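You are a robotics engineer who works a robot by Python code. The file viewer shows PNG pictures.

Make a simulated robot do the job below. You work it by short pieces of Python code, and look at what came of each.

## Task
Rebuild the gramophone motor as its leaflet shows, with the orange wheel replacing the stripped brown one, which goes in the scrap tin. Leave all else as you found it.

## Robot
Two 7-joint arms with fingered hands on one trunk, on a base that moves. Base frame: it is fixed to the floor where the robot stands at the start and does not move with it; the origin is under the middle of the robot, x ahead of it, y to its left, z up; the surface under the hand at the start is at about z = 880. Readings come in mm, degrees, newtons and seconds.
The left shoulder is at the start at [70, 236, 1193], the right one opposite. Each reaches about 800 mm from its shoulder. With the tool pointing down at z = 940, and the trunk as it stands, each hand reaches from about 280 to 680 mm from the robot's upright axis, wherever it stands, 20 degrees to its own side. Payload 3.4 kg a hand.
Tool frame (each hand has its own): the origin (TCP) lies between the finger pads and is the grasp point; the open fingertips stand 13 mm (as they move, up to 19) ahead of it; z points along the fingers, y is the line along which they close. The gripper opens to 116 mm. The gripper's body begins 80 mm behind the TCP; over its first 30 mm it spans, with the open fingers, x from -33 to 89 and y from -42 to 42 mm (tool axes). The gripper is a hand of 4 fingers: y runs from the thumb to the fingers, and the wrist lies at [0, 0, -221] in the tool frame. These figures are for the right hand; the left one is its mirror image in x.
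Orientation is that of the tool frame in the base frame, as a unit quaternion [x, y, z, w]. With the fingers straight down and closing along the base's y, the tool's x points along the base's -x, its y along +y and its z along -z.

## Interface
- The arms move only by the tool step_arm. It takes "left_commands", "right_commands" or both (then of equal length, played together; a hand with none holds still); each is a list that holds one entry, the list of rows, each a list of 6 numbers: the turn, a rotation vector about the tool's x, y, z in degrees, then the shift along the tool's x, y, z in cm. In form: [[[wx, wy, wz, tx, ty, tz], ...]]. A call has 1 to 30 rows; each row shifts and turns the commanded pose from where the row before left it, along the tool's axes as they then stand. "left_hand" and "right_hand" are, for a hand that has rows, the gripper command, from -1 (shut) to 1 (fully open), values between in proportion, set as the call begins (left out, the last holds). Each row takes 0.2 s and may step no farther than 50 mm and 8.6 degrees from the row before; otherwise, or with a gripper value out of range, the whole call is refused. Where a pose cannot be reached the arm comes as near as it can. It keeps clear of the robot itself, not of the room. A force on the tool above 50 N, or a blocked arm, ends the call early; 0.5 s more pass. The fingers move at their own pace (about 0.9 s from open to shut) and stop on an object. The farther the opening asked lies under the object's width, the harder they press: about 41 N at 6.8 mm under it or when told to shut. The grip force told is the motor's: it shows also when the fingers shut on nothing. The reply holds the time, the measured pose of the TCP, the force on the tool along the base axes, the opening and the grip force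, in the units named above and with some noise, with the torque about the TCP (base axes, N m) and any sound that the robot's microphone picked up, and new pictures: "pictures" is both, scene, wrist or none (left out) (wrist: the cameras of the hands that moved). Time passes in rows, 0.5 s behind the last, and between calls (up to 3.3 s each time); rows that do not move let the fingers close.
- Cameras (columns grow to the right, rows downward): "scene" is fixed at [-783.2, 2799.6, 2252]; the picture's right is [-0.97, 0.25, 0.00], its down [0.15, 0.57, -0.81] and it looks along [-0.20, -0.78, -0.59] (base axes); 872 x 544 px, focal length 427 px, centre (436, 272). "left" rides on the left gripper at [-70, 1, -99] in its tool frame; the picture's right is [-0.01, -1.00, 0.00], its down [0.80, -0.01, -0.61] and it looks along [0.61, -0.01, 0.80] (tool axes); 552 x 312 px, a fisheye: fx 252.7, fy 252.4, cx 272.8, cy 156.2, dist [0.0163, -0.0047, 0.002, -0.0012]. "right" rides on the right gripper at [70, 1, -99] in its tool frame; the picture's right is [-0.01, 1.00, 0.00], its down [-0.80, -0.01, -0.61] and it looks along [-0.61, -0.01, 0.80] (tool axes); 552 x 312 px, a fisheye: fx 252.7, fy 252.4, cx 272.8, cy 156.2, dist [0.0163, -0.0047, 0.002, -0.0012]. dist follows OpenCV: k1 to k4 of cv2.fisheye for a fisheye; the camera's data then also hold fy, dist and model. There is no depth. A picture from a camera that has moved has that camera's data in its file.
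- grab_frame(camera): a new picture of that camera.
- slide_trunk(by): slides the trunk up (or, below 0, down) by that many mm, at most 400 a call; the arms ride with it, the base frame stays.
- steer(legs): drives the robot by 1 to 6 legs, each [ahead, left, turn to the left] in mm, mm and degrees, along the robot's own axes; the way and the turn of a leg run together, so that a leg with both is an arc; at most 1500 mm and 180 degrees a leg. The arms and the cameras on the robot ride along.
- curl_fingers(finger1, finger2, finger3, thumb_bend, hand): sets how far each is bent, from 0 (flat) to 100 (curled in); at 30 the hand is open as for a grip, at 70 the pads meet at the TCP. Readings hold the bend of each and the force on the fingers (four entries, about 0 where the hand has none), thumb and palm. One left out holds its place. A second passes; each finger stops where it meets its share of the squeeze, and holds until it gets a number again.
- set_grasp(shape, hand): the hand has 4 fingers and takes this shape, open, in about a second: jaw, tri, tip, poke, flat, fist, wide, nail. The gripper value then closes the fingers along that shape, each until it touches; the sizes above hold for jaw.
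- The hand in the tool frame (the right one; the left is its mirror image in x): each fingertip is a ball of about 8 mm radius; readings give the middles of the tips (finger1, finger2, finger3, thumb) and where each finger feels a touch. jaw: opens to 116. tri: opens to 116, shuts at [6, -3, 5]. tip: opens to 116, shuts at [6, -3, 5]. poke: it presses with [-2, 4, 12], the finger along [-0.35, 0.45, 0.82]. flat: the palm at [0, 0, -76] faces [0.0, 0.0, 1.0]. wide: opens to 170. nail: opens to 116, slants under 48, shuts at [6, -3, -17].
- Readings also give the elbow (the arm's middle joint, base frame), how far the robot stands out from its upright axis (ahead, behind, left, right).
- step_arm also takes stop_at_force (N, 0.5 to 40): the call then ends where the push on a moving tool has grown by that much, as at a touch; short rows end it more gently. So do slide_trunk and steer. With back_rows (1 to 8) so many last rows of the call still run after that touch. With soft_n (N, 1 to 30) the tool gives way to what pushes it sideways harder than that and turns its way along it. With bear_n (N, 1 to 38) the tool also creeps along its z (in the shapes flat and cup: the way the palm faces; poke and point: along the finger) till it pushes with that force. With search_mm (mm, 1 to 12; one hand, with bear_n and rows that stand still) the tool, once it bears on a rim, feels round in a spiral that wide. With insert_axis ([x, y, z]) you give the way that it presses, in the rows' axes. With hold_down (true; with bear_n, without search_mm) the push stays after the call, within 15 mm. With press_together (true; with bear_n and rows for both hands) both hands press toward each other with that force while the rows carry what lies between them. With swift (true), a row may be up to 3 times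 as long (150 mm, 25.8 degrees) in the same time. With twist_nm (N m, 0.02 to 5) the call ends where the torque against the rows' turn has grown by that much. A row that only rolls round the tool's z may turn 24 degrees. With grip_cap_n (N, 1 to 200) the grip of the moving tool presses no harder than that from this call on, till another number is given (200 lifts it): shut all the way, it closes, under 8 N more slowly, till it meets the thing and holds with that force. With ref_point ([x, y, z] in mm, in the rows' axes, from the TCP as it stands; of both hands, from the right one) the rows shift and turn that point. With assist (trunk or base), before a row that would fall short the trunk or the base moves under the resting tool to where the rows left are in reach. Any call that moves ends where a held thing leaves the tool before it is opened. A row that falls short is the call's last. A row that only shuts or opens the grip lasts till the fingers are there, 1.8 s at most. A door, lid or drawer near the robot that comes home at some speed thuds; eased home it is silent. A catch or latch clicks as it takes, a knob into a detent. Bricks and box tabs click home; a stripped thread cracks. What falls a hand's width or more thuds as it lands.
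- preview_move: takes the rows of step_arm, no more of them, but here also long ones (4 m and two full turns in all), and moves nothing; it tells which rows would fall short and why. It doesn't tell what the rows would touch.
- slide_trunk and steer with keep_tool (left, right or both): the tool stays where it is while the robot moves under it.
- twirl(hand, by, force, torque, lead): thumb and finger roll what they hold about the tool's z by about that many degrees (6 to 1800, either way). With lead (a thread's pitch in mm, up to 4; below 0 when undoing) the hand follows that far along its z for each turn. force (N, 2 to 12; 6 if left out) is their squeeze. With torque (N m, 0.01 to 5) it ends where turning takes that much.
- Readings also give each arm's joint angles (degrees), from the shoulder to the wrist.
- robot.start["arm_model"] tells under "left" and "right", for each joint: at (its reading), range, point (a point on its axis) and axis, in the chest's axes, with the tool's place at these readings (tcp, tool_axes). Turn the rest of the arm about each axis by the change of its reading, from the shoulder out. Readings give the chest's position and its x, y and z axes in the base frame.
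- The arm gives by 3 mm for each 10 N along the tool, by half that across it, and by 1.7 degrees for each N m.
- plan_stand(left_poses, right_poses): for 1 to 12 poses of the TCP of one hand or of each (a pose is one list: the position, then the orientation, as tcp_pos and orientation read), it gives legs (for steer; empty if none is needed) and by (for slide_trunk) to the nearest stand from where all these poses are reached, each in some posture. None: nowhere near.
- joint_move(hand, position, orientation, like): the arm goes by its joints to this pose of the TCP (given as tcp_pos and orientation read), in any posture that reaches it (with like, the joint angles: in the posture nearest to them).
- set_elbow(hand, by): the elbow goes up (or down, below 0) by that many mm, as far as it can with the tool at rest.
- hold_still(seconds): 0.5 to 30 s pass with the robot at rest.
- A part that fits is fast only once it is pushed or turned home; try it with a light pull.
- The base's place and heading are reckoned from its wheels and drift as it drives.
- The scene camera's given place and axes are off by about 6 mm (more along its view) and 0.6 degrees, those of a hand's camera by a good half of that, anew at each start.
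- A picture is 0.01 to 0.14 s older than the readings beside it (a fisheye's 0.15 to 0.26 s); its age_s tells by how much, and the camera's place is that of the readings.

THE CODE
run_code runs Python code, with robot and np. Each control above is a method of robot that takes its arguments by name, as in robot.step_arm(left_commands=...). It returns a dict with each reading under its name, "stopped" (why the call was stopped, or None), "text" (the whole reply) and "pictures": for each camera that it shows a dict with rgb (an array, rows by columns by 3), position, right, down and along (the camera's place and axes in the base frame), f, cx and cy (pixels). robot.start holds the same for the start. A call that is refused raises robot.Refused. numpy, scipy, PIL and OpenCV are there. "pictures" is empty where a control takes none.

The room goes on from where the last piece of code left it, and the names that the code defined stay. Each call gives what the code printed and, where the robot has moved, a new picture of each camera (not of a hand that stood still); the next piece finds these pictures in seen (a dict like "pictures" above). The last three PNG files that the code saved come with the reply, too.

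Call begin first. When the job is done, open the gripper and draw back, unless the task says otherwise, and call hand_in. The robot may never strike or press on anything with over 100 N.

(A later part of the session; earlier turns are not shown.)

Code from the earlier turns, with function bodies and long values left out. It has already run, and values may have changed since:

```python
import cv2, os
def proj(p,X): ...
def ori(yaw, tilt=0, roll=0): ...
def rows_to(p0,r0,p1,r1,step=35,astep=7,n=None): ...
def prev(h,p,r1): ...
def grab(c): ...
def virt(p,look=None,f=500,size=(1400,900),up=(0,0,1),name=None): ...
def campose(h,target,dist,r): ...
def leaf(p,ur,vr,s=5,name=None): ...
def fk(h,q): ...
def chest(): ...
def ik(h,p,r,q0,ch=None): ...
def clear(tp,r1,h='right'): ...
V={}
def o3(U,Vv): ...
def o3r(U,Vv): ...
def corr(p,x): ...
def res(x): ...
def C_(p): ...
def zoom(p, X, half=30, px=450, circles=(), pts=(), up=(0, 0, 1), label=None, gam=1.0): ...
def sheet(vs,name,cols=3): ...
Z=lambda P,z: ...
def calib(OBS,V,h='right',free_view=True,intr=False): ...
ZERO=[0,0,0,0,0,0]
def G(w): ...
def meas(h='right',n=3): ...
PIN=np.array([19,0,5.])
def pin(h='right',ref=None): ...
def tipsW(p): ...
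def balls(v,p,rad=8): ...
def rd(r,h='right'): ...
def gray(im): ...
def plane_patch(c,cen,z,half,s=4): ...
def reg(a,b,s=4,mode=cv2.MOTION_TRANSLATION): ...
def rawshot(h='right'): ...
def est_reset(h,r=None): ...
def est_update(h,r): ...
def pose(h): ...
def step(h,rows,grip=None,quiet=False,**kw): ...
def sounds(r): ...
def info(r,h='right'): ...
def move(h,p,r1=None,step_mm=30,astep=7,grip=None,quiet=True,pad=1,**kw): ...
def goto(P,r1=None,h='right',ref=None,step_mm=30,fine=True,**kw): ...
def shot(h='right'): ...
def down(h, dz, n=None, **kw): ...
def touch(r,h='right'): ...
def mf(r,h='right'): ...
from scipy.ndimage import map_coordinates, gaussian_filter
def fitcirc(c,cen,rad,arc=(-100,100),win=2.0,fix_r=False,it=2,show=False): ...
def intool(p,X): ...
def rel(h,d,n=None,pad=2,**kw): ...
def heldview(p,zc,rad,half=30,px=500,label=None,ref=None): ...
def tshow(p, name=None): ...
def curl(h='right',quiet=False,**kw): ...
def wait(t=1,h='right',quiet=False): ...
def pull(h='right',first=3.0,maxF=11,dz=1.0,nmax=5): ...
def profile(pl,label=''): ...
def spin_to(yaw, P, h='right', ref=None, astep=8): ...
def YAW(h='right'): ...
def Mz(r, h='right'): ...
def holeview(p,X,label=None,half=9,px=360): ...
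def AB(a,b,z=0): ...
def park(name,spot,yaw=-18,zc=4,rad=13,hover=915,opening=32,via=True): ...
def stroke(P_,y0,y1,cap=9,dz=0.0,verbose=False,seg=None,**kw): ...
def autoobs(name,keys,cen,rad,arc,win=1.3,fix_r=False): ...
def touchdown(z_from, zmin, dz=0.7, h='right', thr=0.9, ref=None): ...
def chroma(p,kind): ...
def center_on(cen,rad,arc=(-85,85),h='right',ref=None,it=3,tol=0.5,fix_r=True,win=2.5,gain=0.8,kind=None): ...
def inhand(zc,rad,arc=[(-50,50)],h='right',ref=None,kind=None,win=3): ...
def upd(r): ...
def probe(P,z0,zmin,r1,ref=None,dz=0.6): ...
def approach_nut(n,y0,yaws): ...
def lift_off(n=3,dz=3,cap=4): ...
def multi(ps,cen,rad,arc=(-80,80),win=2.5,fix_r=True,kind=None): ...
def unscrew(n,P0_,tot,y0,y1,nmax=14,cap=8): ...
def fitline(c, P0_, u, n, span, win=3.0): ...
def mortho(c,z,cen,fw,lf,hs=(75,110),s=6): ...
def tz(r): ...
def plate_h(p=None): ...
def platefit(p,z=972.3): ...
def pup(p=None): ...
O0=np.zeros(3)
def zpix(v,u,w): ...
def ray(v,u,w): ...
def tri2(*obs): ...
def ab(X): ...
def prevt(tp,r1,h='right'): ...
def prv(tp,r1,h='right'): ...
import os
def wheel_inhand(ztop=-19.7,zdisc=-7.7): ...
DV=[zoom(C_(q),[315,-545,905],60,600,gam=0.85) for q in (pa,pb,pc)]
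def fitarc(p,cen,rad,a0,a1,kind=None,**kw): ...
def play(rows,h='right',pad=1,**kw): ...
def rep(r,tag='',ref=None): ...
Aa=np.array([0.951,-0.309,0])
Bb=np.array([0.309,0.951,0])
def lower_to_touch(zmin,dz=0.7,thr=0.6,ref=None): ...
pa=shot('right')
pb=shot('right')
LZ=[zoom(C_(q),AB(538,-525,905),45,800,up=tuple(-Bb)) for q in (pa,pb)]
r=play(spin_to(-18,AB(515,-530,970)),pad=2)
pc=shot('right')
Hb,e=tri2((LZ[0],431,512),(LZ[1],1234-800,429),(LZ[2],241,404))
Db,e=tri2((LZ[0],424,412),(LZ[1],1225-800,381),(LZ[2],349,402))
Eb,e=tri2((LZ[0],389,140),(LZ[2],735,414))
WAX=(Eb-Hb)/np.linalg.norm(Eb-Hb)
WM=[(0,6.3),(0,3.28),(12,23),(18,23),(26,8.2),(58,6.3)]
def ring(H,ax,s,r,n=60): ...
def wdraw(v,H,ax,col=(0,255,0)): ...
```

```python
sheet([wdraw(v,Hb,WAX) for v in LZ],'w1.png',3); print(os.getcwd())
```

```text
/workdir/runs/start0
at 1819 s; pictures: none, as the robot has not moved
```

View /workdir/runs/start0/w1.png

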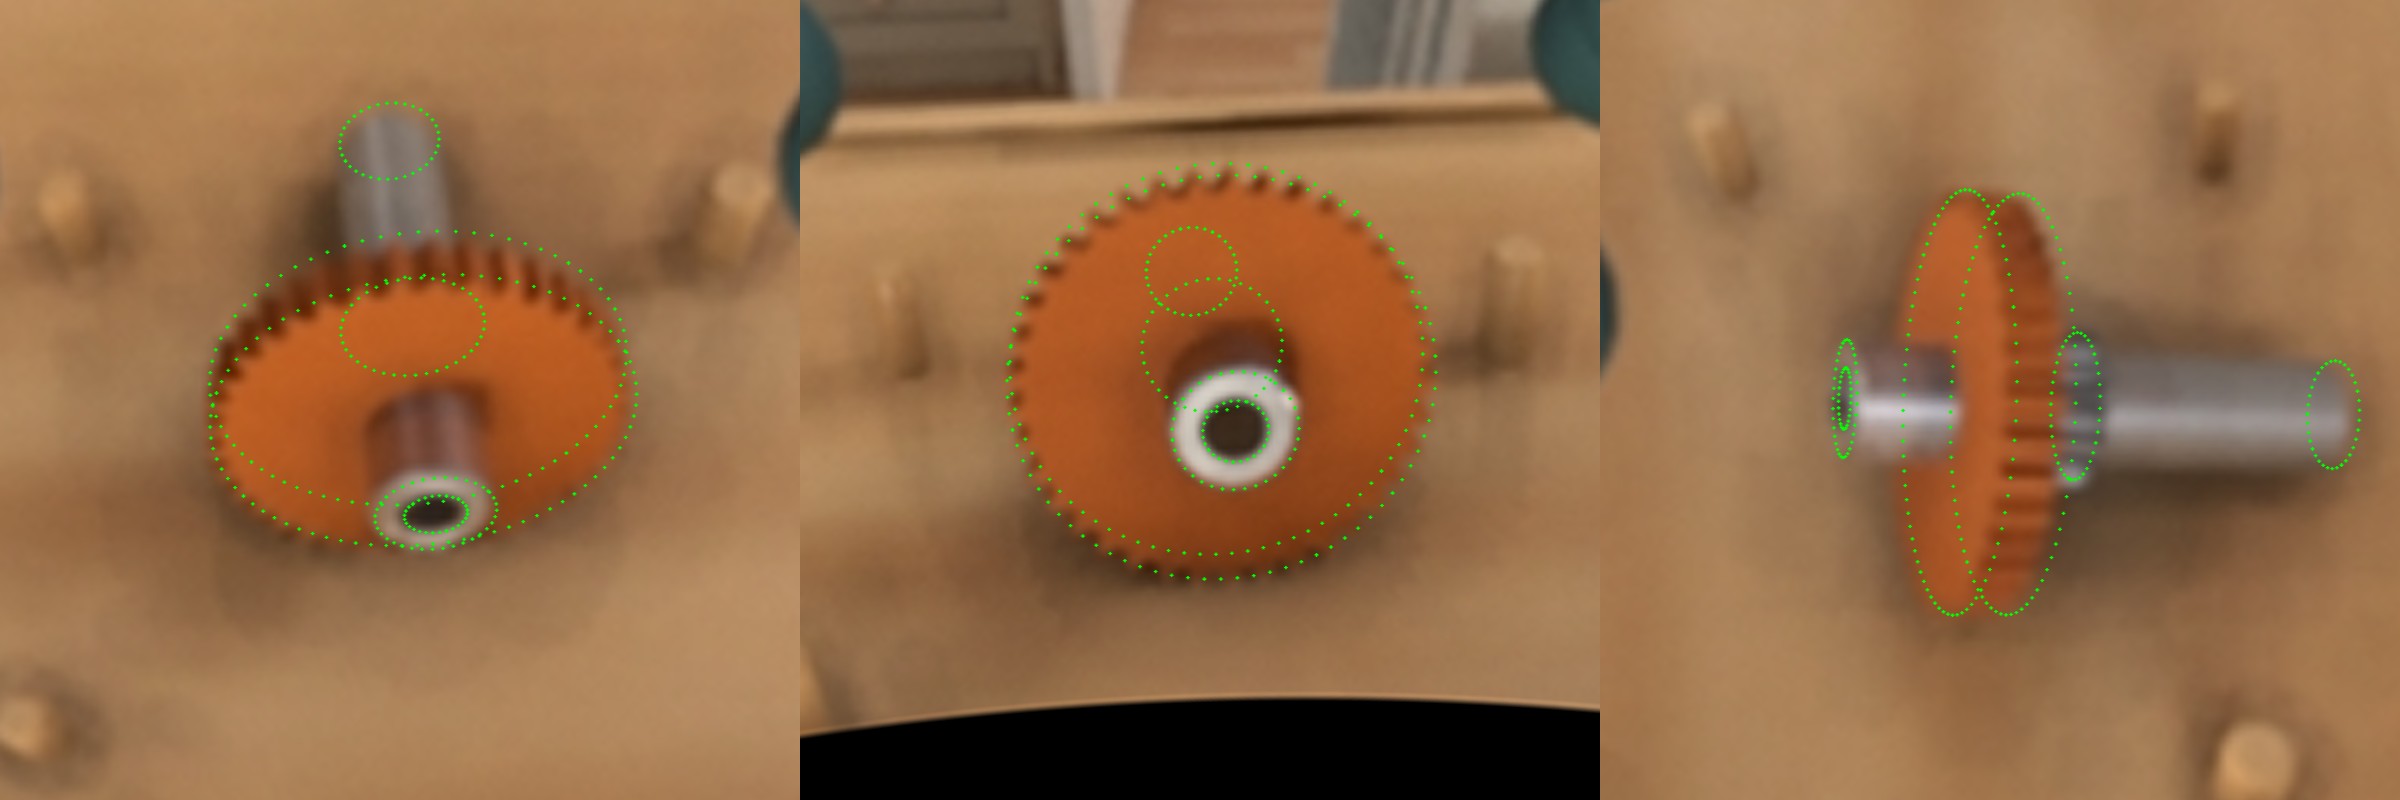

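```python
WM=[(0,6.3),(0,3.28),(11.4,22.6),(17.4,22.6),(25.5,8.2),(57.5,6.3)]
yW=np.degrees(np.arctan2(WAX[1],WAX[0])); rB=ori(yW,35); PR=Hb+15.3*WAX+[0,0,-0.4]; print(PR)
r=play(spin_to(yW,Z(PR,975)),pad=0)
r=step('right',[ZERO]*2,grip=G(54),grip_cap_n=8,quiet=True)
r=goto(Z(PR,950),rB,step_mm=10,pad=0,fine=False)
for t,z in ((-36,965),(-36,931)):
    for yw in (yW,-60,-18):
        r1=ori(yw,t); print(t,yw,prv(np.array([329.4,-597.5,z])-r1.apply(PIN),r1))
r=goto(Z(PR,922),rB,step_mm=6,pad=1); rep(r)
r=goto(PR,rB,step_mm=3,pad=2); rep(r); print(r['right_fingertips'])
p=shot('right'); V['rim0']=p
v=zoom(C_(p),PR,42,900,pts=[p['tcp']+p['rot'].apply([19,y,5]) for y in (-35,-22.6,22.6,35)])
sheet([wdraw(v,Hb,WAX)],'w2.png',1)
```

```text
[ 347.7 -663.1  909.2]
-36 -102.30132623761581 every row is in reach 
-36 -60 right hand would fall short: row 5 (row 5: the arm is stretched; short by 6.0 mm and 9.0 degrees; no clear posture reaches the last pose from here; it does with the base 0.0 mm ahead and -100.0 to the left; it does with the tool turned by [-10.0, -26.0, -12.0] degrees about the base axes; with assist the robot looks for a place from which the rows are in reach) 
-36 -18 every row is in reach 
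-36 -102.30132623761581 every row is in reach 
-36 -60 right hand would fall short: row 5 (row 5: the arm is stretched; short by 11.0 mm and 12.0 degrees; no clear posture reaches the last pose from here; it does with the base 0.0 mm ahead and -100.0 to the left; it does with the tool turned by [-10.0, -26.0, -12.0] degrees about the base axes; with assist the robot looks for a place from which the rows are in reach) 
-36 -18 right hand would fall short: row 6 (row 6: the arm is stretched; short by 4.0 mm and 5.0 degrees; the last pose is in reach with the trunk moved by -50.0 mm; with assist the robot looks for a place from which the rows are in reach) 
 [ 347.6 -663.1  922. ] F [-0.3  0.2 -0.7] ff [0.0, 0.0, 0.1, 0.0, 0.0] []
 [ 347.4 -663.1  909.2] F [0.  0.1 0.2] ff [0.0, 0.1, 0.0, 0.0, 0.0] []
[[18.9, 35.1, 3.0], [-19.5, 35.3, 4.2], [-18.2, -33.6, 3.3], [17.9, -35.7, 4.9]]
at 1827 s; pictures: scene, right, w2.png
```

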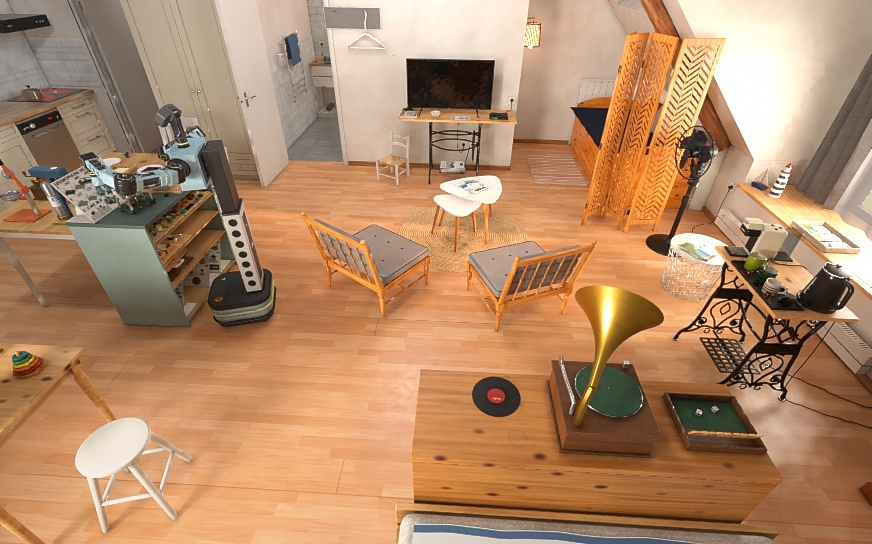

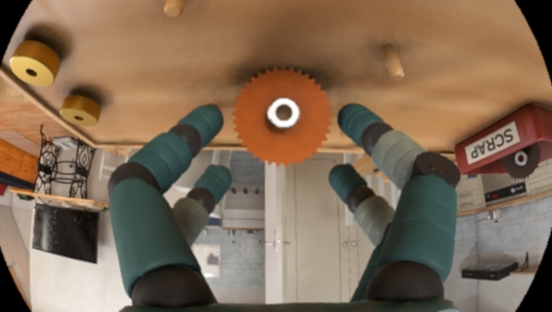

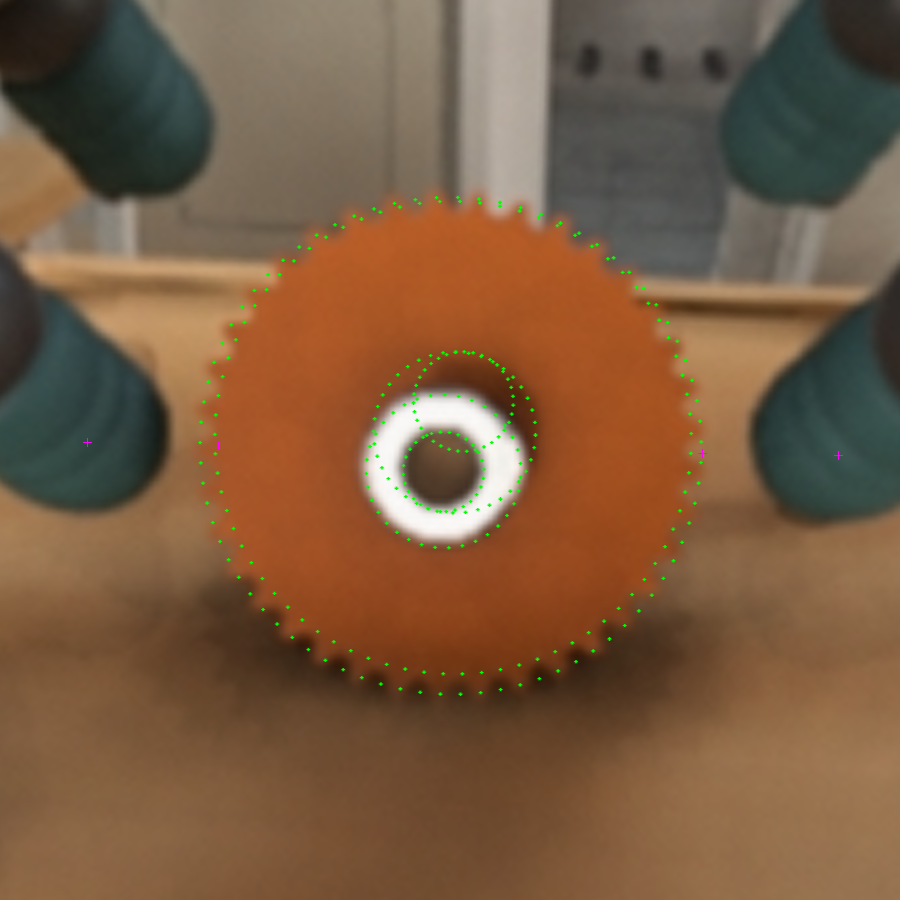

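```python
r=rel('right',rB.apply([0,0.7,0.9]),n=1,pad=2); rep(r)
r=step('right',[ZERO]*8,grip=-1,grip_cap_n=8,quiet=True); rep(r,'shut'); print(r['right_fingertips'])
p=shot('right'); V['rim1']=p; HbT=p['rot'].inv().apply(Hb-p['tcp']); AxT=p['rot'].inv().apply(WAX); print(HbT,AxT)
def wview(p,half=38,px=600):
    H=p['tcp']+p['rot'].apply(HbT); ax=p['rot'].apply(AxT)
    return wdraw(zoom(C_(p),p['tcp']+p['rot'].apply(PIN),half,px,up=tuple(p['rot'].apply([-1,0,-1]))),H,ax)
vs=[wview(p)]
r=rel('right',[0,0,4],n=4,pad=2); rep(r); p=shot('right'); vs.append(wview(p))
r=wait(2,quiet=True); rep(r); p=shot('right'); vs.append(wview(p)); V['rim2']=p
sheet(vs,'w3.png',3)
```

```text
[ 348.  -663.8  908.5] F [-0.2  0.4 -0.2] ff [0.0, 0.0, 0.0, 0.0, 0.0] []
shut [ 348.  -663.8  908.5] F [ 0.  -0.1  0.1] ff [7.4, 0.0, 0.0, 0.1, 7.5] [[19.6, 21.7, 4.6], [18.1, -21.3, 4.2]]
[[19.1, 26.0, 4.8], [-18.9, 10.8, 1.4], [-18.6, -1.3, 2.5], [18.2, -25.5, 3.9]]
[28.2 -0.1 -8.5] [-0.6 -0.   0.8]
 [ 348.  -663.6  912.7] F [-0.1  0.2  0.1] ff [7.7, 0.0, 0.1, 0.0, 7.6] [[18.3, 20.7, 5.5], [17.8, -20.6, 3.5]]
 [ 348.  -663.6  912.7] F [ 0.   0.1 -0.3] ff [7.7, 0.0, 0.1, 0.1, 7.7] [[18.6, 21.3, 5.0], [17.5, -21.3, 3.7]]
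at 1836 s; pictures: scene, right, w3.png
```

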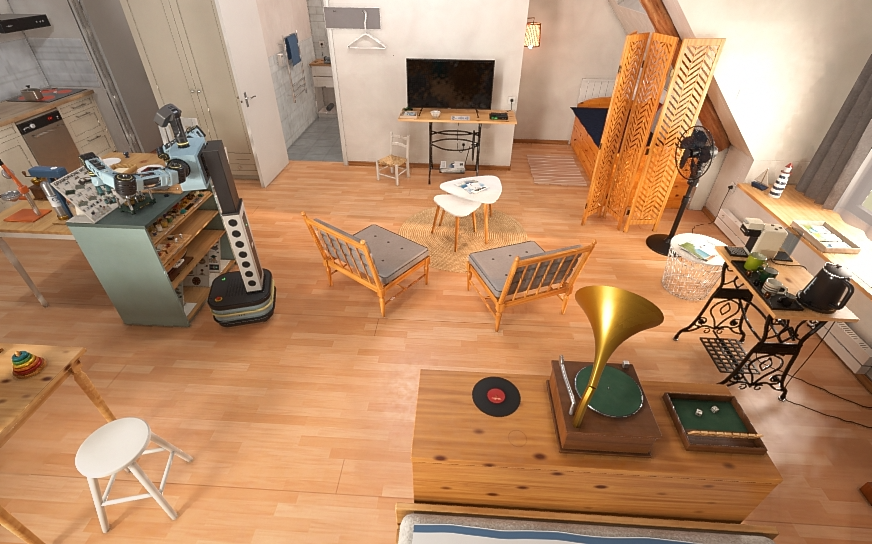

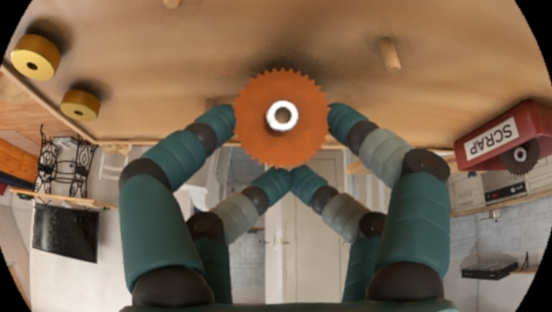

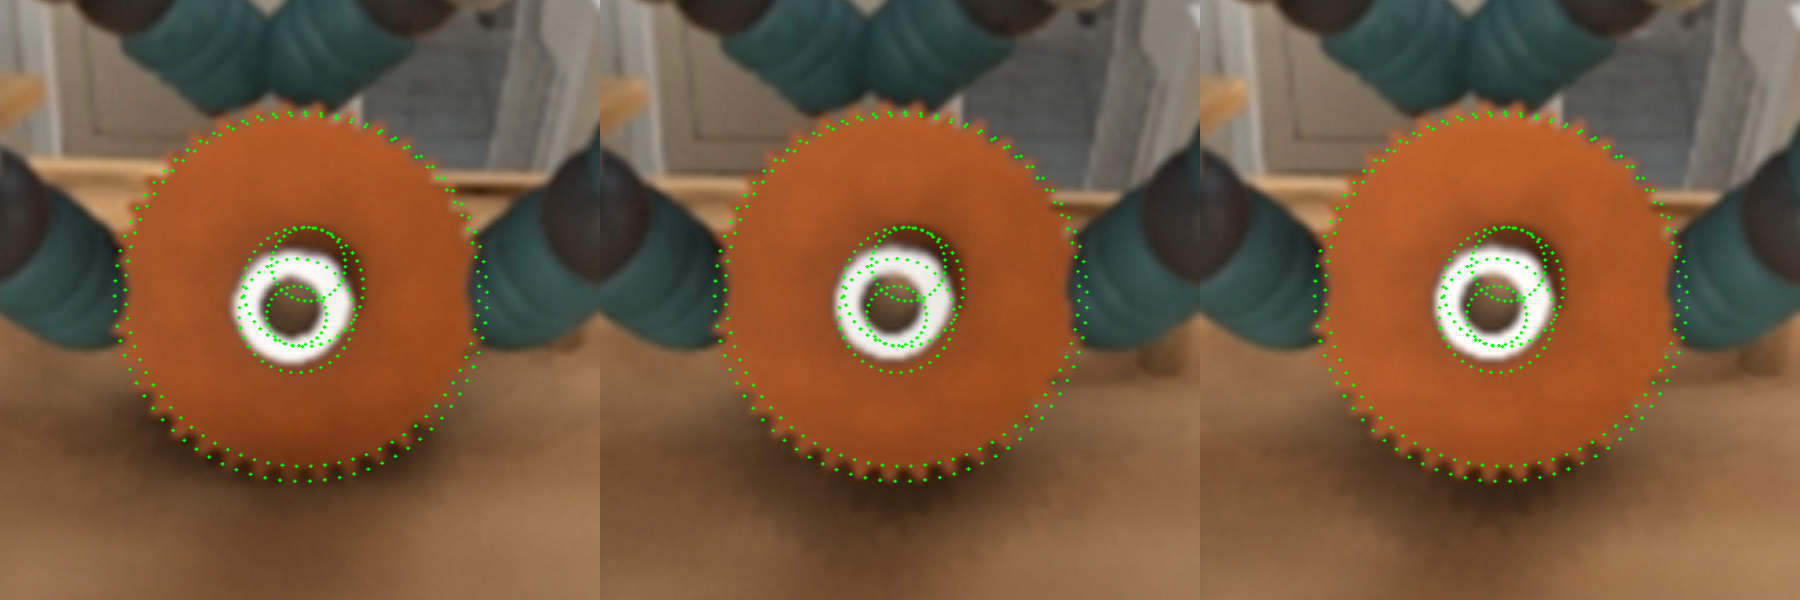

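```python
A3,e=tri2((DV[0],516,162),(DV[1],762-600,103),(DV[2],1718-1200,465)); print(A3,e)
from scipy.optimize import least_squares
def wheelfit(p,Ht,At,arcs=None,verbose=True):
    # in-hand pose of the wheel (tool frame) from the disc outline and the bore
    c=C_(p); cr=chroma(c,'red'); T=lambda v:p['tcp']+p['rot'].apply(v); Ht=np.array(Ht,float); At=np.array(At,float); At/=np.linalg.norm(At)
    cam=p['rot'].inv().apply(c['position']-p['tcp'])
    for it in range(3):
        u=np.cross([0,1,0],At); u/=np.linalg.norm(u); w=np.cross(At,u); obs=[]
        for img,s0,r0,ang,win in ((c,0,3.28,np.arange(0,360,8),1.6),(cr,None,22.0,np.concatenate([np.arange(a,b,1.5) for a,b in (arcs or ((-62,62),(118,165),(195,242)))]),2.2)):
            t=np.radians(ang); D=np.cos(t)[:,None]*u+np.sin(t)[:,None]*w
            if s0 is None: s=np.where(((cam-(Ht+14*At+22*D))*D).sum(1)>0,17.4,11.4)
            else: s=np.zeros(len(t))
            rs=r0+np.arange(-win,win+.01,0.05); X=Ht+s[:,None,None]*At+D[:,None,:]*rs[None,:,None]
            uv=proj(c,T(X.reshape(-1,3))).reshape(len(t),len(rs),2)
            pr=map_coordinates(img['rgb'].astype(np.float32).mean(2),[uv[...,1],uv[...,0]],order=3)
            pr=gaussian_filter(pr,(0.7 if s0==0 else 3.0,5),mode='nearest'); g=np.abs(np.gradient(pr,axis=1)); j=g.argmax(1)
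            obs.append((X[np.arange(len(t)),j]-cam,s,(j>1)&(j<len(rs)-2),r0))
        def f(x,full=False):
            H=Ht+x[:3]; A=At+x[3]*u+x[4]*w; A/=np.linalg.norm(A); res=[]
            for k,(rays,s,ok,r0) in enumerate(obs):
                C=H+s[:,None]*A; lam=((C-cam)@A)/(rays@A); rr=np.linalg.norm(cam+lam[:,None]*rays-C,axis=1)
                res.append((rr-r0-x[5+k])*ok)
            if full: return H,A,[round(float(np.median(np.abs(q))),2) for q in res]
            vd=(Ht-cam)/np.linalg.norm(Ht-cam)
            return np.r_[np.concatenate(res),(x[:3]@vd)*20]
        sol=least_squares(f,np.zeros(7),loss='cauchy',f_scale=0.2); Ht,At,e=f(sol.x,True)
    if verbose: print('  wheel hub',np.round(Ht,2).tolist(),'disc',np.round(Ht+14.4*At,2).tolist(),'pitch %.1f roll %.1f'%(np.degrees(np.arctan2(At[0],At[2])),np.degrees(np.arcsin(At[1]))),'r',np.round(sol.x[5:]+[3.28,22],2).tolist(),e)
    return Ht,At
print('prior',HbT,np.degrees(np.arctan2(AxT[0],AxT[2])))
for k in ('rim0','rim1','rim2'): H_,A_=wheelfit(V[k],HbT,AxT)
```

```text
[ 328.6 -596.6  904.6] [0.29, 0.5, 0.34]
prior [28.2 -0.1 -8.5] -35.99113975552477
  wheel hub [27.99, 0.89, -8.65] disc [19.94, 1.03, 3.29] pitch -34.0 roll 0.5 r [3.27, 21.99] [0.04, 0.06]
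  wheel hub [27.36, 0.53, -8.96] disc [19.35, 0.59, 3.0] pitch -33.8 roll 0.2 r [3.34, 22.2] [0.04, 0.1]
  wheel hub [27.0, 0.52, -9.15] disc [19.24, 0.49, 2.98] pitch -32.6 roll -0.1 r [3.35, 22.25] [0.02, 0.1]
at 1836 s; pictures: none, as the robot has not moved
```

```python
A3=np.array([328.9,-597.1,904.5])
r=rel('right',[0,0,25],n=6,pad=0); rep(r)
r=goto(Z(A3,958),ori(-108,5),step_mm=8,astep=4,pad=0,fine=False); rep(r)
r=goto(Z(A3,958),ori(-108,-33),step_mm=8,astep=4,pad=2); rep(r); print(r['right_joint angles'])
p=shot('right'); V['rim3']=p; H_,A_=wheelfit(p,H_,A_); HbT,AxT=H_,A_
print('axis',p['rot'].apply(A_).round(3).tolist(),'end',p['tcp']+p['rot'].apply(H_+57.5*A_))
sheet([wview(p),zoom(C_(p),p['tcp']+p['rot'].apply(H_),9,600,up=tuple(p['rot'].apply([-1,0,-1])),pts=[A3])],'w4.png',2)
```

```text
[ 348.  -663.6  937.7] F [-0.3 -0.2 -0.3] ff [7.7, 0.0, 0.0, 0.1, 7.7] [[19.0, 21.5, 4.8], [17.6, -20.9, 3.7]]
 [ 328.9 -597.   957.9] F [ 0.5  0.6 -0.7] ff [7.6, 0.0, 0.0, 0.0, 7.6] [[18.9, 21.4, 4.4], [17.7, -20.6, 4.5]]
 [ 328.9 -597.1  957.9] F [-0.4 -0.4 -0.3] ff [7.6, 0.0, 0.0, 0.0, 7.4] [[19.3, 21.3, 5.5], [17.9, -21.2, 3.8]]
[46.5, 89.8, -74.3, 49.4, 138.2, -85.5, -32.6]
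  wheel hub [27.26, 0.47, -9.01] disc [19.44, 0.49, 3.09] pitch -32.9 roll 0.1 r [3.42, 21.74] [0.01, 0.14]
axis [0.001, -0.0, -1.0] end [ 329.1 -597.9  916.2]
at 1843 s; pictures: scene, right, w4.png
```

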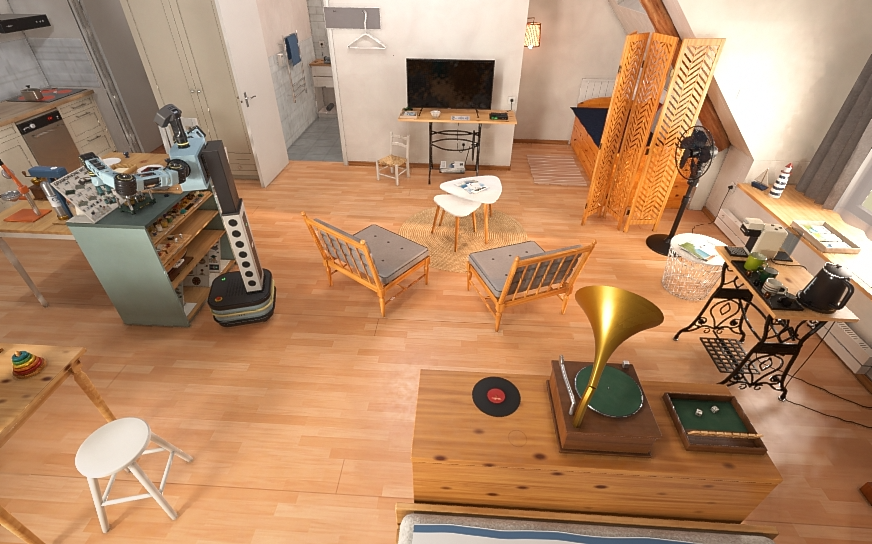

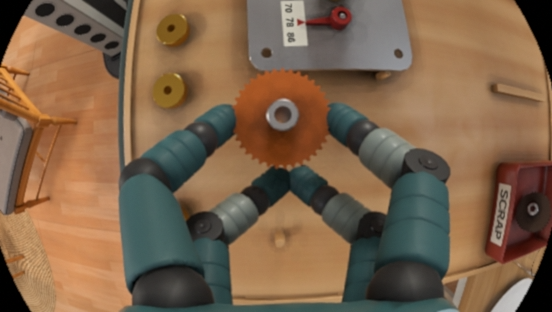

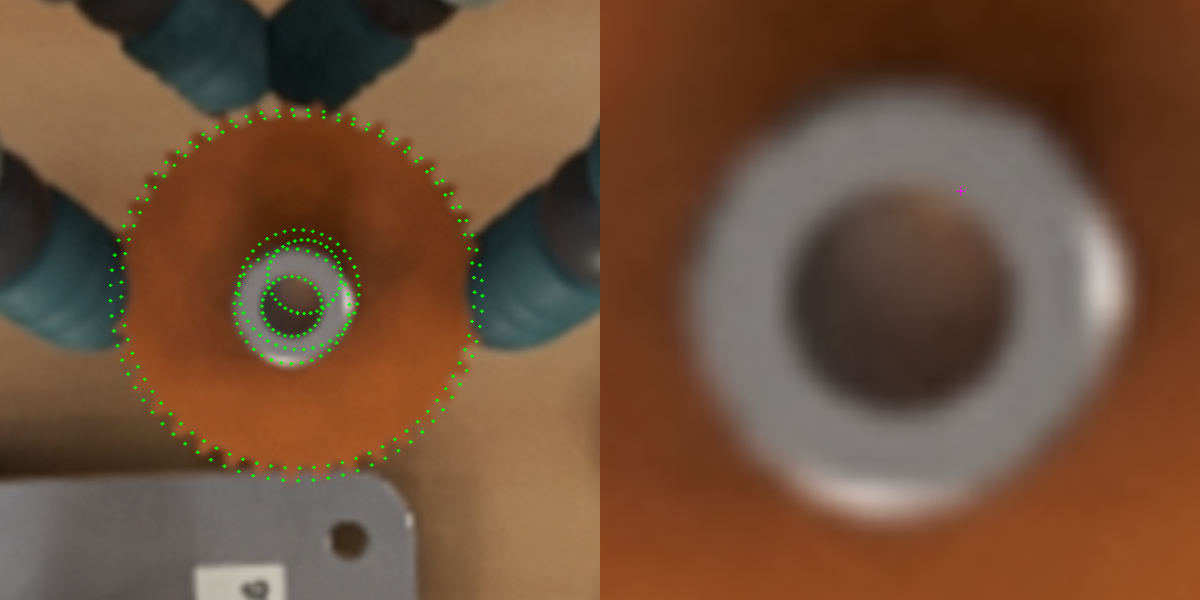

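```python
r=rel('right',1.0*Bb+[-0.2,0,-9],n=3,pad=2); rep(r)
for k in range(18):
    r=rel('right',[0,0,-1.0 if k<8 else -1.5],n=1,pad=2); F=mf(r); rep(r)
    if F[2]>0.9 or np.linalg.norm(F[:2])>2 or r['right_finger forces'][0]<3: break
p=shot('right'); V['rim4']=p; H_,A_=wheelfit(p,H_,A_)
print('axis',p['rot'].apply(A_).round(3).tolist(),'end',p['tcp']+p['rot'].apply(H_+57.5*A_))
sheet([wview(p),zoom(C_(p),p['tcp']+p['rot'].apply(H_),9,600,up=tuple(p['rot'].apply([-1,0,-1])),pts=[A3])],'w4.png',2)
```

```text
[ 329.  -596.3  948.9] F [ 0.4 -0.2 -0.7] ff [7.4, 0.0, 0.1, 0.0, 7.5] [[19.7, 21.4, 5.8], [19.2, -19.9, 3.9]]
 [ 329.1 -596.3  947.7] F [-0.2  0.  -0.6] ff [7.5, 0.0, 0.1, 0.0, 7.5] [[19.6, 21.0, 5.0], [17.8, -20.8, 3.9]]
 [ 329.  -596.3  946.6] F [ 0.   0.2 -0.6] ff [7.5, 0.0, 0.0, 0.1, 7.6] [[18.7, 20.6, 5.0], [18.1, -21.5, 3.7]]
 [ 329.  -596.3  945.6] F [ 0.2 -0.2 -0.7] ff [7.4, 0.0, 0.1, 0.0, 7.5] [[19.0, 21.1, 5.0], [18.1, -20.6, 4.4]]
 [ 329.1 -596.4  944.6] F [-0.1 -0.   0.9] ff [7.5, 0.1, 0.0, 0.1, 7.6] [[19.5, 20.6, 5.0], [17.9, -21.4, 4.8]]
  wheel hub [26.97, 0.51, -9.16] disc [19.37, 0.59, 3.07] pitch -31.9 roll 0.3 r [3.43, 21.86] [0.01, 0.14]
axis [0.01, 0.017, -1.0] end [ 330.2 -597.5  903.7]
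at 1847 s; pictures: scene, right, w4.png
```

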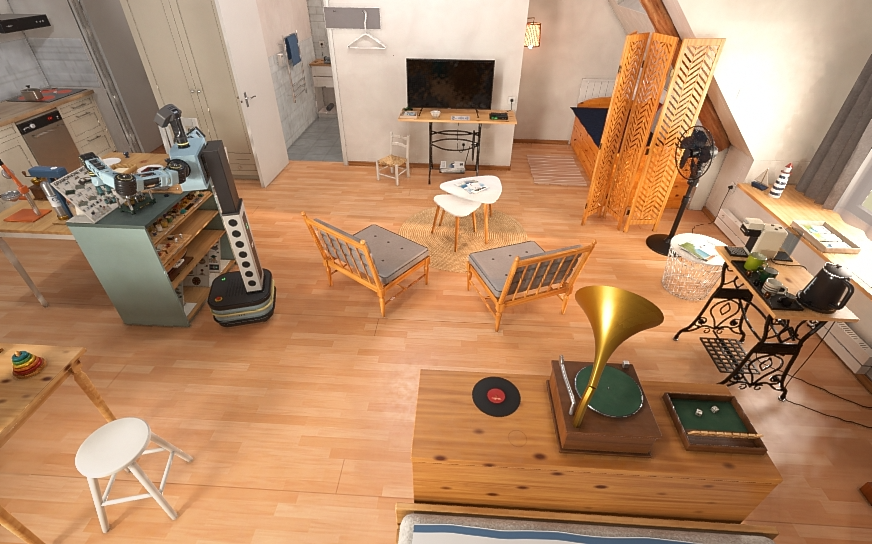

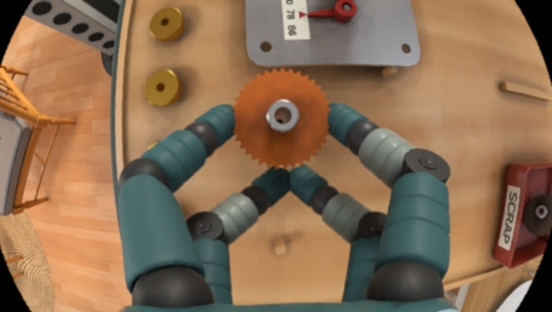

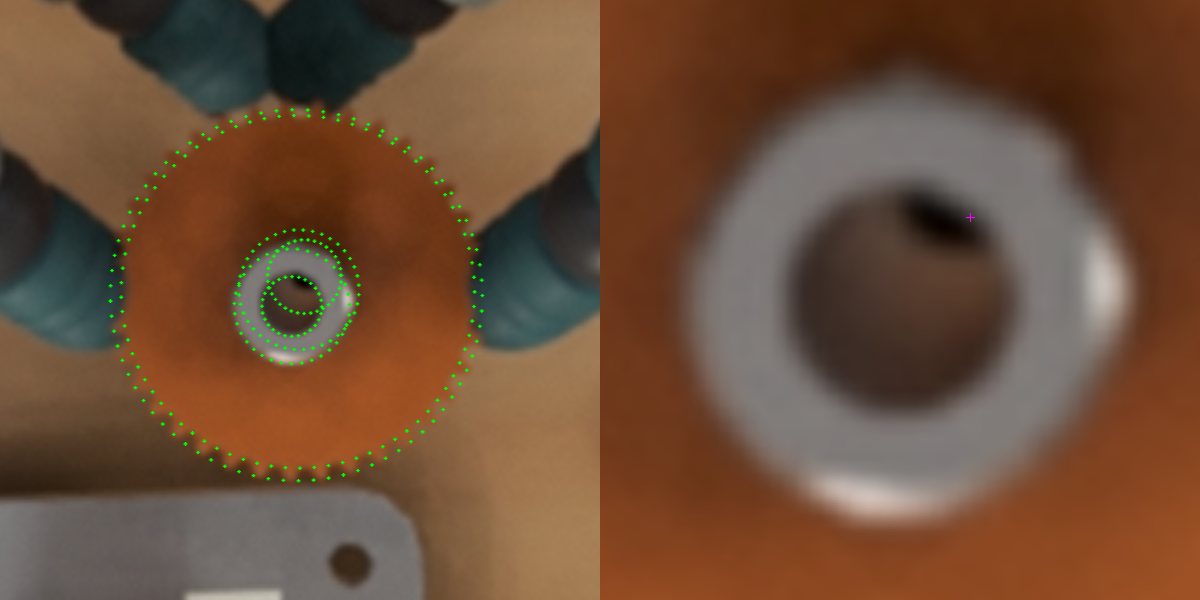

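```python
vz=zoom(C_(p),p['tcp']+p['rot'].apply(H_),9,600,up=tuple(p['rot'].apply([-1,0,-1])))
o,d=ray(vz,366,174); Eobs=o+d*(903.7-o[2])/d[2]; print('far end seen at',Eobs,'off peg (a,b)',ab(Eobs)-ab(A3), proj(vz,p['tcp']+p['rot'].apply(H_+57.5*A_)))
dd=A3-Eobs; dd[2]=0
r=rel('right',[0,0,2.0],n=1,pad=0); r=rel('right',dd*0.9,n=2,pad=2); rep(r)
for k in range(16):
    r=rel('right',[0,0,-1.0 if k<6 else -1.5],n=1,pad=2); F=mf(r); rep(r)
    if F[2]>0.9 or np.linalg.norm(F[:2])>2 or r['right_finger forces'][0]<3: break
p=shot('right'); V['rim5']=p; H_,A_=wheelfit(p,H_,A_)
print('axis',p['rot'].apply(A_).round(3).tolist(),'end',p['tcp']+p['rot'].apply(H_+57.5*A_))
sheet([wview(p),zoom(C_(p),p['tcp']+p['rot'].apply(H_),9,600,up=tuple(p['rot'].apply([-1,0,-1])),pts=[A3])],'w4.png',2)
```

```text
far end seen at [ 328.5 -599.   903.7] off peg (a,b) [ 0.2 -1.9] [341.1 216.7]
 [ 329.5 -594.9  946.4] F [ 0.2 -0.2 -0.4] ff [7.9, 0.0, 0.0, 0.0, 7.9] [[18.4, 21.2, 5.0], [17.6, -20.2, 3.9]]
 [ 329.5 -595.   945.6] F [-0.2 -0.2 -0.3] ff [8.2, 0.0, 0.0, 0.1, 8.3] [[19.3, 22.4, 4.6], [18.3, -20.4, 3.5]]
 [ 329.5 -595.1  944.8] F [-0.3 -0.1 -0.2] ff [8.2, 0.0, 0.0, 0.0, 8.3] [[18.9, 21.0, 4.7], [17.3, -19.3, 4.2]]
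 [ 329.5 -595.   943.8] F [-0.1  0.  -0.7] ff [8.1, 0.0, 0.0, 0.1, 8.1] [[19.1, 21.8, 4.4], [17.4, -20.3, 4.2]]
 [ 329.5 -595.   942.8] F [ 0.2  0.2 -0.4] ff [8.2, 0.0, 0.1, 0.0, 7.9] [[18.9, 22.1, 5.4], [18.1, -19.8, 3.8]]
 [ 329.4 -595.1  941.8] F [ 0.4 -0.2 -0.5] ff [8.1, 0.0, 0.0, 0.0, 8.1] [[18.4, 22.3, 4.8], [18.2, -19.8, 3.9]]
 [ 329.4 -595.1  940.9] F [ 0.2 -0.3 -0.3] ff [8.1, 0.0, 0.0, 0.0, 8.1] [[19.7, 22.1, 4.9], [18.1, -19.7, 3.9]]
 [ 329.3 -595.3  939.4] F [ 0.2 -0.  -0.6] ff [8.3, 0.1, 0.1, 0.0, 7.9] [[19.6, 21.4, 5.0], [18.3, -19.5, 3.5]]
 [ 329.2 -595.3  937.9] F [ 0.3 -0.4 -0.5] ff [8.2, 0.0, 0.0, 0.0, 8.2] [[19.0, 21.8, 4.9], [18.0, -20.4, 4.6]]
 [ 329.2 -595.2  936.4] F [-0.1  0.1 -0.8] ff [8.1, 0.1, 0.0, 0.0, 8.1] [[19.0, 23.1, 4.7], [18.7, -20.4, 4.0]]
 [ 329.1 -595.4  934.8] F [-0.3  0.  -0.5] ff [8.0, 0.0, 0.1, 0.1, 7.9] [[19.6, 22.0, 5.6], [17.9, -19.5, 4.2]]
 [ 329.1 -595.3  933.4] F [ 0.  -0.7 -0.9] ff [8.3, 0.1, 0.0, 0.1, 7.7] [[18.7, 20.1, 4.0], [18.1, -20.2, 4.3]]
 [ 329.1 -595.2  931.8] F [ 0.6 -0.5 -0.7] ff [8.2, 0.0, 0.0, 0.0, 7.6] [[19.0, 19.8, 3.5], [18.5, -20.7, 3.8]]
 [ 329.1 -595.2  930.5] F [ 1.1 -0.6 -0.1] ff [8.3, 0.1, 0.0, 0.0, 7.5] [[18.6, 21.6, 3.7], [18.8, -21.0, 3.9]]
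 [ 329.2 -595.2  929. ] F [ 0.1 -0.5  0.8] ff [8.0, 0.0, 0.1, 0.0, 8.0] [[18.7, 21.1, 4.9], [18.1, -20.3, 4.8]]
 [ 329.2 -595.2  927.5] F [ 0.6 -1.3  3.5] ff [8.8, 0.1, 0.0, 0.0, 7.8] [[18.9, 20.9, 5.2], [18.6, -20.0, 3.2]]
  wheel hub [27.31, 0.72, -8.99] disc [19.26, 1.2, 2.94] pitch -34.0 roll 1.9 r [3.44, 22.27] [0.04, 0.12]
axis [0.026, -0.027, -0.999] end [ 330.5 -596.4  887.6]
at 1862 s; pictures: scene, right, w4.png
```

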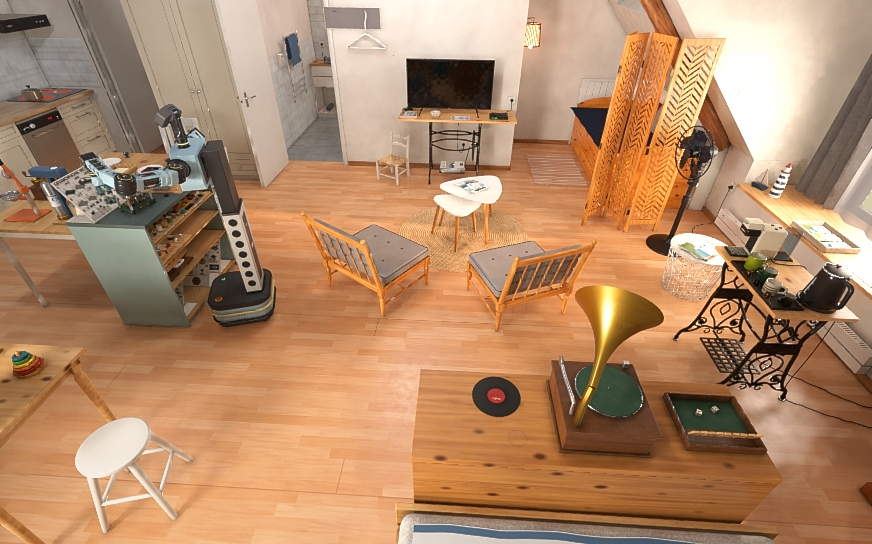

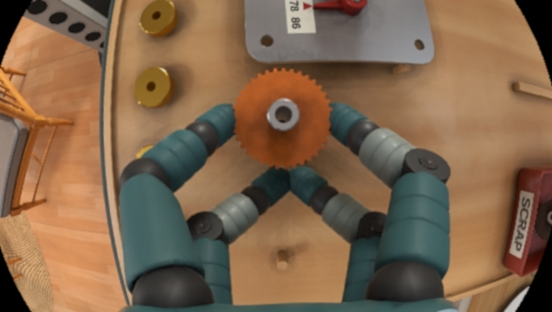

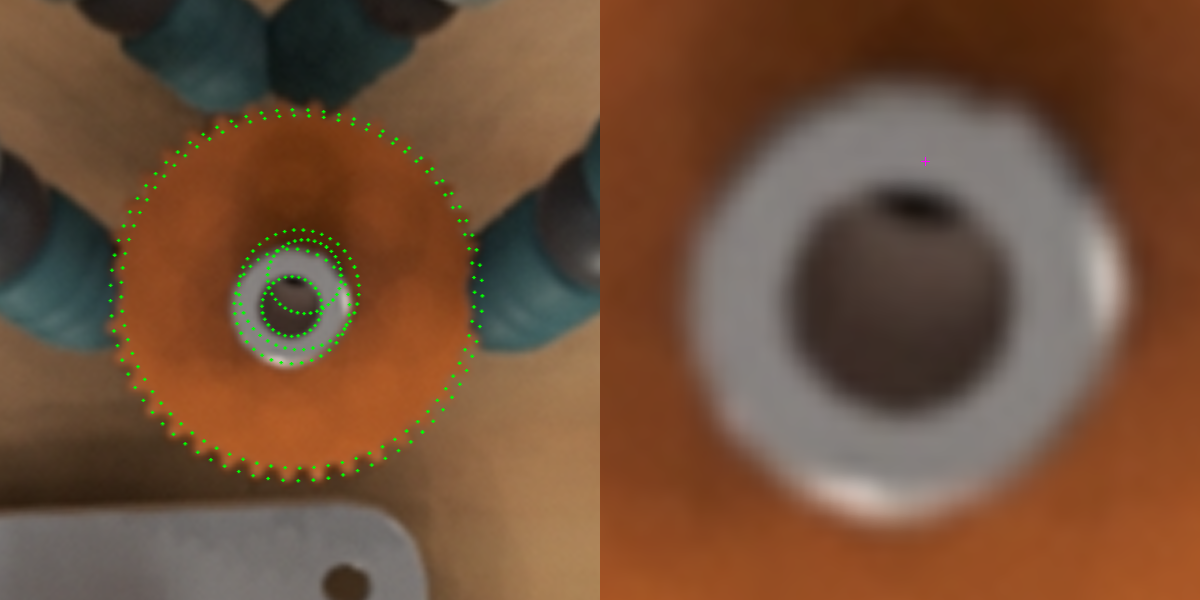

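```python
r=rel('right',[0,-0.8,1.0],n=1,pad=1); rep(r)
r=step('right',[ZERO]*2,grip_cap_n=2,quiet=True)
r=step('right',[ZERO]*5,grip=G(56),quiet=True); rep(r,'open')
r=rel('right',[0,0,15],n=3,pad=1); rep(r)
r=rel('right',[0,0,40],n=4,pad=0)
r=goto(Z(A3,985),ori(-90,0),ref=O0,step_mm=10,pad=2); pa=shot('right')
r=upd(robot.set_grasp(shape='jaw',hand='right'))
r=step('right',[ZERO]*4,grip=G(38),grip_cap_n=7,quiet=True)
r=play(spin_to(-18,Z(A3,975),ref=O0),pad=2); pb=shot('right')
OH=multi([pa,pb],[329.3,-597.5,946.4],3.28,arc=(-180,176),win=1.6,fix_r=False)
OD=multi([pa,pb],Z(OH,934),22.3,arc=[(-85,-35),(35,85)],win=2.0,kind='red',fix_r=False)
sheet([zoom(C_(q),Z(OH,935),35,600,[(OH,3.28),(Z(OH,OH[2]-11.4),22.6)]) for q in (pa,pb)],'w5.png',2)
```

```text
[ 329.2 -595.9  928.6] F [ 0.2 -0.5  1.4] ff [8.3, 0.0, 0.0, 0.0, 8.1] [[18.9, 21.1, 5.0], [18.4, -19.2, 4.0]]
open [ 329.2 -595.9  928.6] F [-0.  -0.1  0.5] ff [0.0, 0.1, 0.0, 0.0, 0.0] []
 [ 329.2 -595.8  943.6] F [ 0.4  0.5 -0.3] ff [0.1, 0.0, 0.0, 0.1, 0.1] []
multi [ 328.7 -596.9  947.7] [([328.5, -596.5], 3.2, 0.05), ([329.0, -597.2], 3.18, 0.01)]
multi [ 328.6 -596.2  935.7] [([328.3, -595.7], 22.14, 0.08), ([329.0, -596.7], 22.45, 0.12)]
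at 1877 s; pictures: scene, right, w5.png
```

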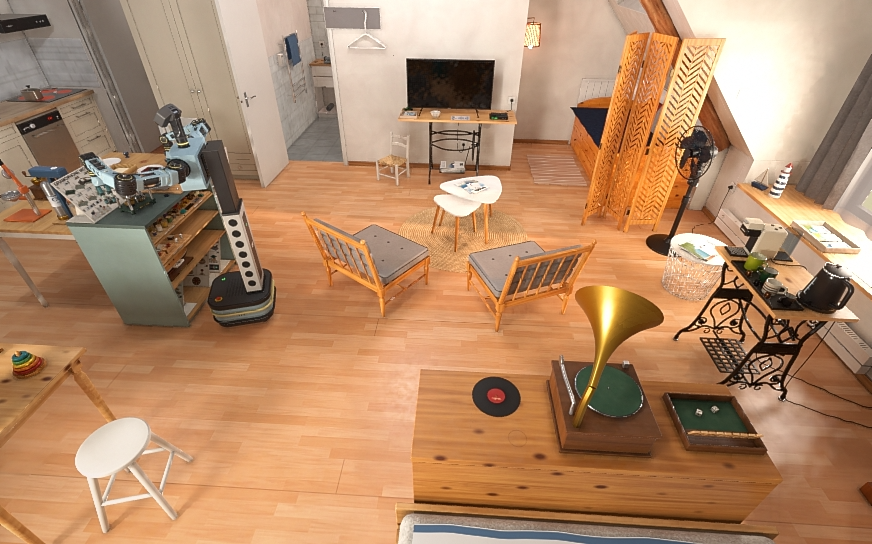

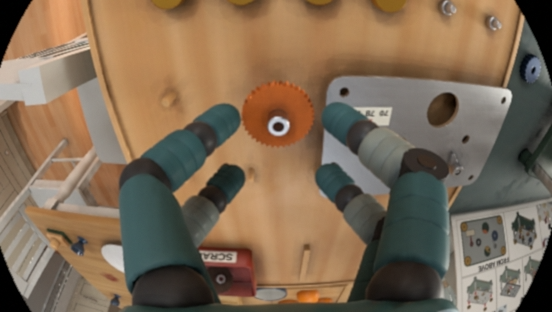

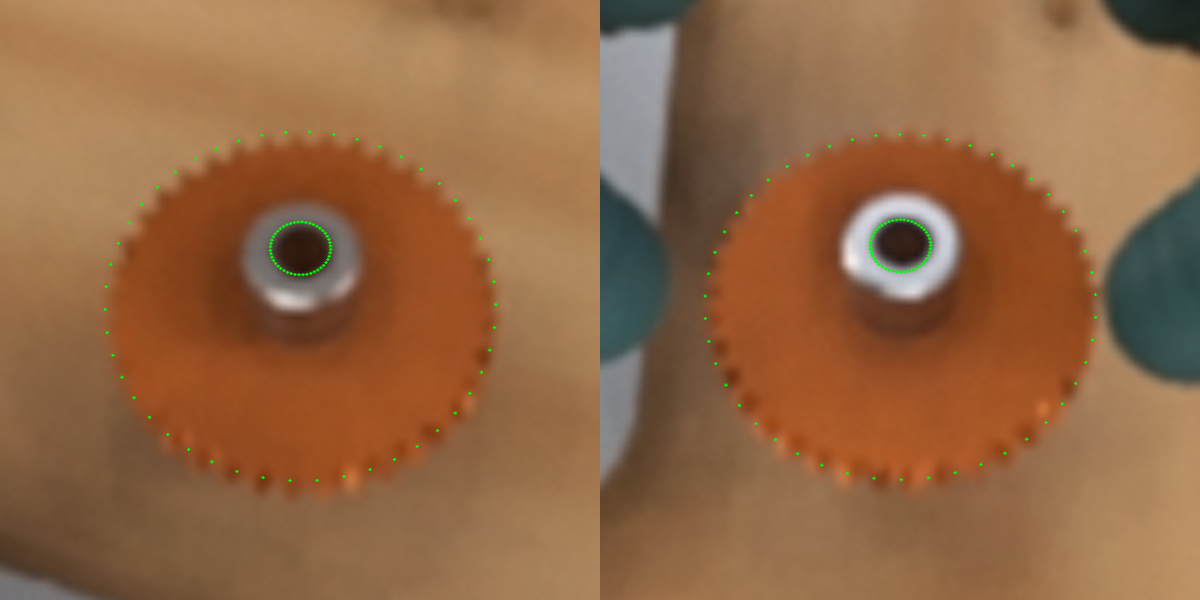

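```python
r=goto([329.0,-597.1,946],ori(-18),ref=O0,step_mm=8,pad=2); rep(r,ref=O0)
p=shot('right'); print(fitcirc(C_(p),[329,-597.1,946.6],3.28,(-180,176),win=1.6),p['tcp'])
r=goto([329.0,-597.1,935.0],ori(-18),ref=O0,step_mm=3,pad=2); rep(r,ref=O0)
p,X=center_on([329,-597.1,946.6],3.28,arc=(-180,176),ref=O0,win=1.6,tol=0.5)
VARC=((-50,50),(160,200))
H0_,A0_=wheelfit(p,intool(p,X),[0,0,1],arcs=VARC); V['v0']=p
r=step('right',[ZERO]*8,grip=-1,grip_cap_n=8,quiet=True); rep(r,'shut',O0); print(r['right_fingertips'],r['right_grip_width'])
p=shot('right'); V['v1']=p; HbT,AxT=wheelfit(p,H0_,A0_,arcs=VARC)
def wview(p,half=42,px=600):
    H=p['tcp']+p['rot'].apply(HbT); ax=p['rot'].apply(AxT)
    return wdraw(zoom(C_(p),p['tcp']+p['rot'].apply([0,0,8]),half,px,up=tuple(p['rot'].apply([-1,0,-1]))),H,ax)
vs=[wview(V['v0']),wview(p)]
r=rel('right',[0,0,6],n=4,pad=2); rep(r,ref=O0); p=shot('right'); wheelfit(p,HbT,AxT,arcs=VARC)
r=wait(3,quiet=True); rep(r,ref=O0); p=shot('right'); V['v2']=p; wheelfit(p,HbT,AxT,arcs=VARC); vs.append(wview(p))
sheet(vs,'w6.png',3)
```

```text
[ 329. -597.  946.] F [ 0.2 -0.1 -0.3] ff [0.1, 0.0, 0.2, 0.0, 0.0] []
(array([ 328.8, -596.8,  946.6]), 3.17, 0.05) [ 328.7 -596.6  945.6]
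 [ 329.  -597.1  935.2] F [ 0.5 -0.   0.2] ff [0.1, 0.0, 0.0, 0.0, 0.0] []
  seen at [ 330.6 -597.   946.6] r 3.28 fit 0.04 off [1.39, 0.12, 0.0] pinch z 935.8
  seen at [ 329.4 -596.5  946.6] r 3.28 fit 0.05 off [-0.74, -0.06, 0.0] pinch z 935.2
  seen at [ 329.2 -596.5  946.6] r 3.28 fit 0.04 off [-0.66, 0.02, 0.0] pinch z 935.2
  wheel hub [0.64, -0.18, -11.36] disc [0.58, -0.36, 3.04] pitch -0.2 roll -0.7 r [3.21, 21.77] [0.03, 0.22]
shut [ 329.7 -597.   935.2] F [0.  0.  0.1] ff [5.8, 4.3, 4.6, 0.1, 5.4] [[15.4, 15.0, 4.7], [-15.4, 14.9, 3.9], [-14.8, -16.2, 4.1], [16.0, -15.4, 3.6]]
[[18.8, 20.1, 4.9], [-18.9, 19.0, 4.1], [-18.9, -19.5, 4.2], [19.4, -20.4, 3.8]] 25.4
  wheel hub [0.3, 0.34, -11.66] disc [0.29, -0.14, 2.73] pitch -0.0 roll -1.9 r [3.25, 21.85] [0.06, 0.2]
 [ 329.7 -596.9  941.2] F [-0.2  0.3 -0.1] ff [5.8, 4.3, 4.6, 0.0, 5.5] [[16.7, 15.4, 5.3], [-15.1, 14.1, 4.2], [-13.4, -16.5, 3.9], [16.2, -15.9, 3.6]]
  wheel hub [0.32, 0.32, -11.65] disc [0.24, -0.06, 2.75] pitch -0.3 roll -1.5 r [3.23, 21.63] [0.05, 0.17]
 [ 329.7 -596.9  941.2] F [ 0.   0.  -0.4] ff [6.3, 4.3, 4.7, 0.0, 5.9] [[16.1, 15.2, 5.0], [-14.9, 14.4, 4.1], [-14.4, -15.9, 5.9], [16.4, -16.0, 4.1]]
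  wheel hub [0.18, -0.18, -11.74] disc [0.18, -0.61, 2.65] pitch 0.0 roll -1.7 r [3.24, 21.56] [0.04, 0.11]
at 1890 s; pictures: scene, right, w6.png
```

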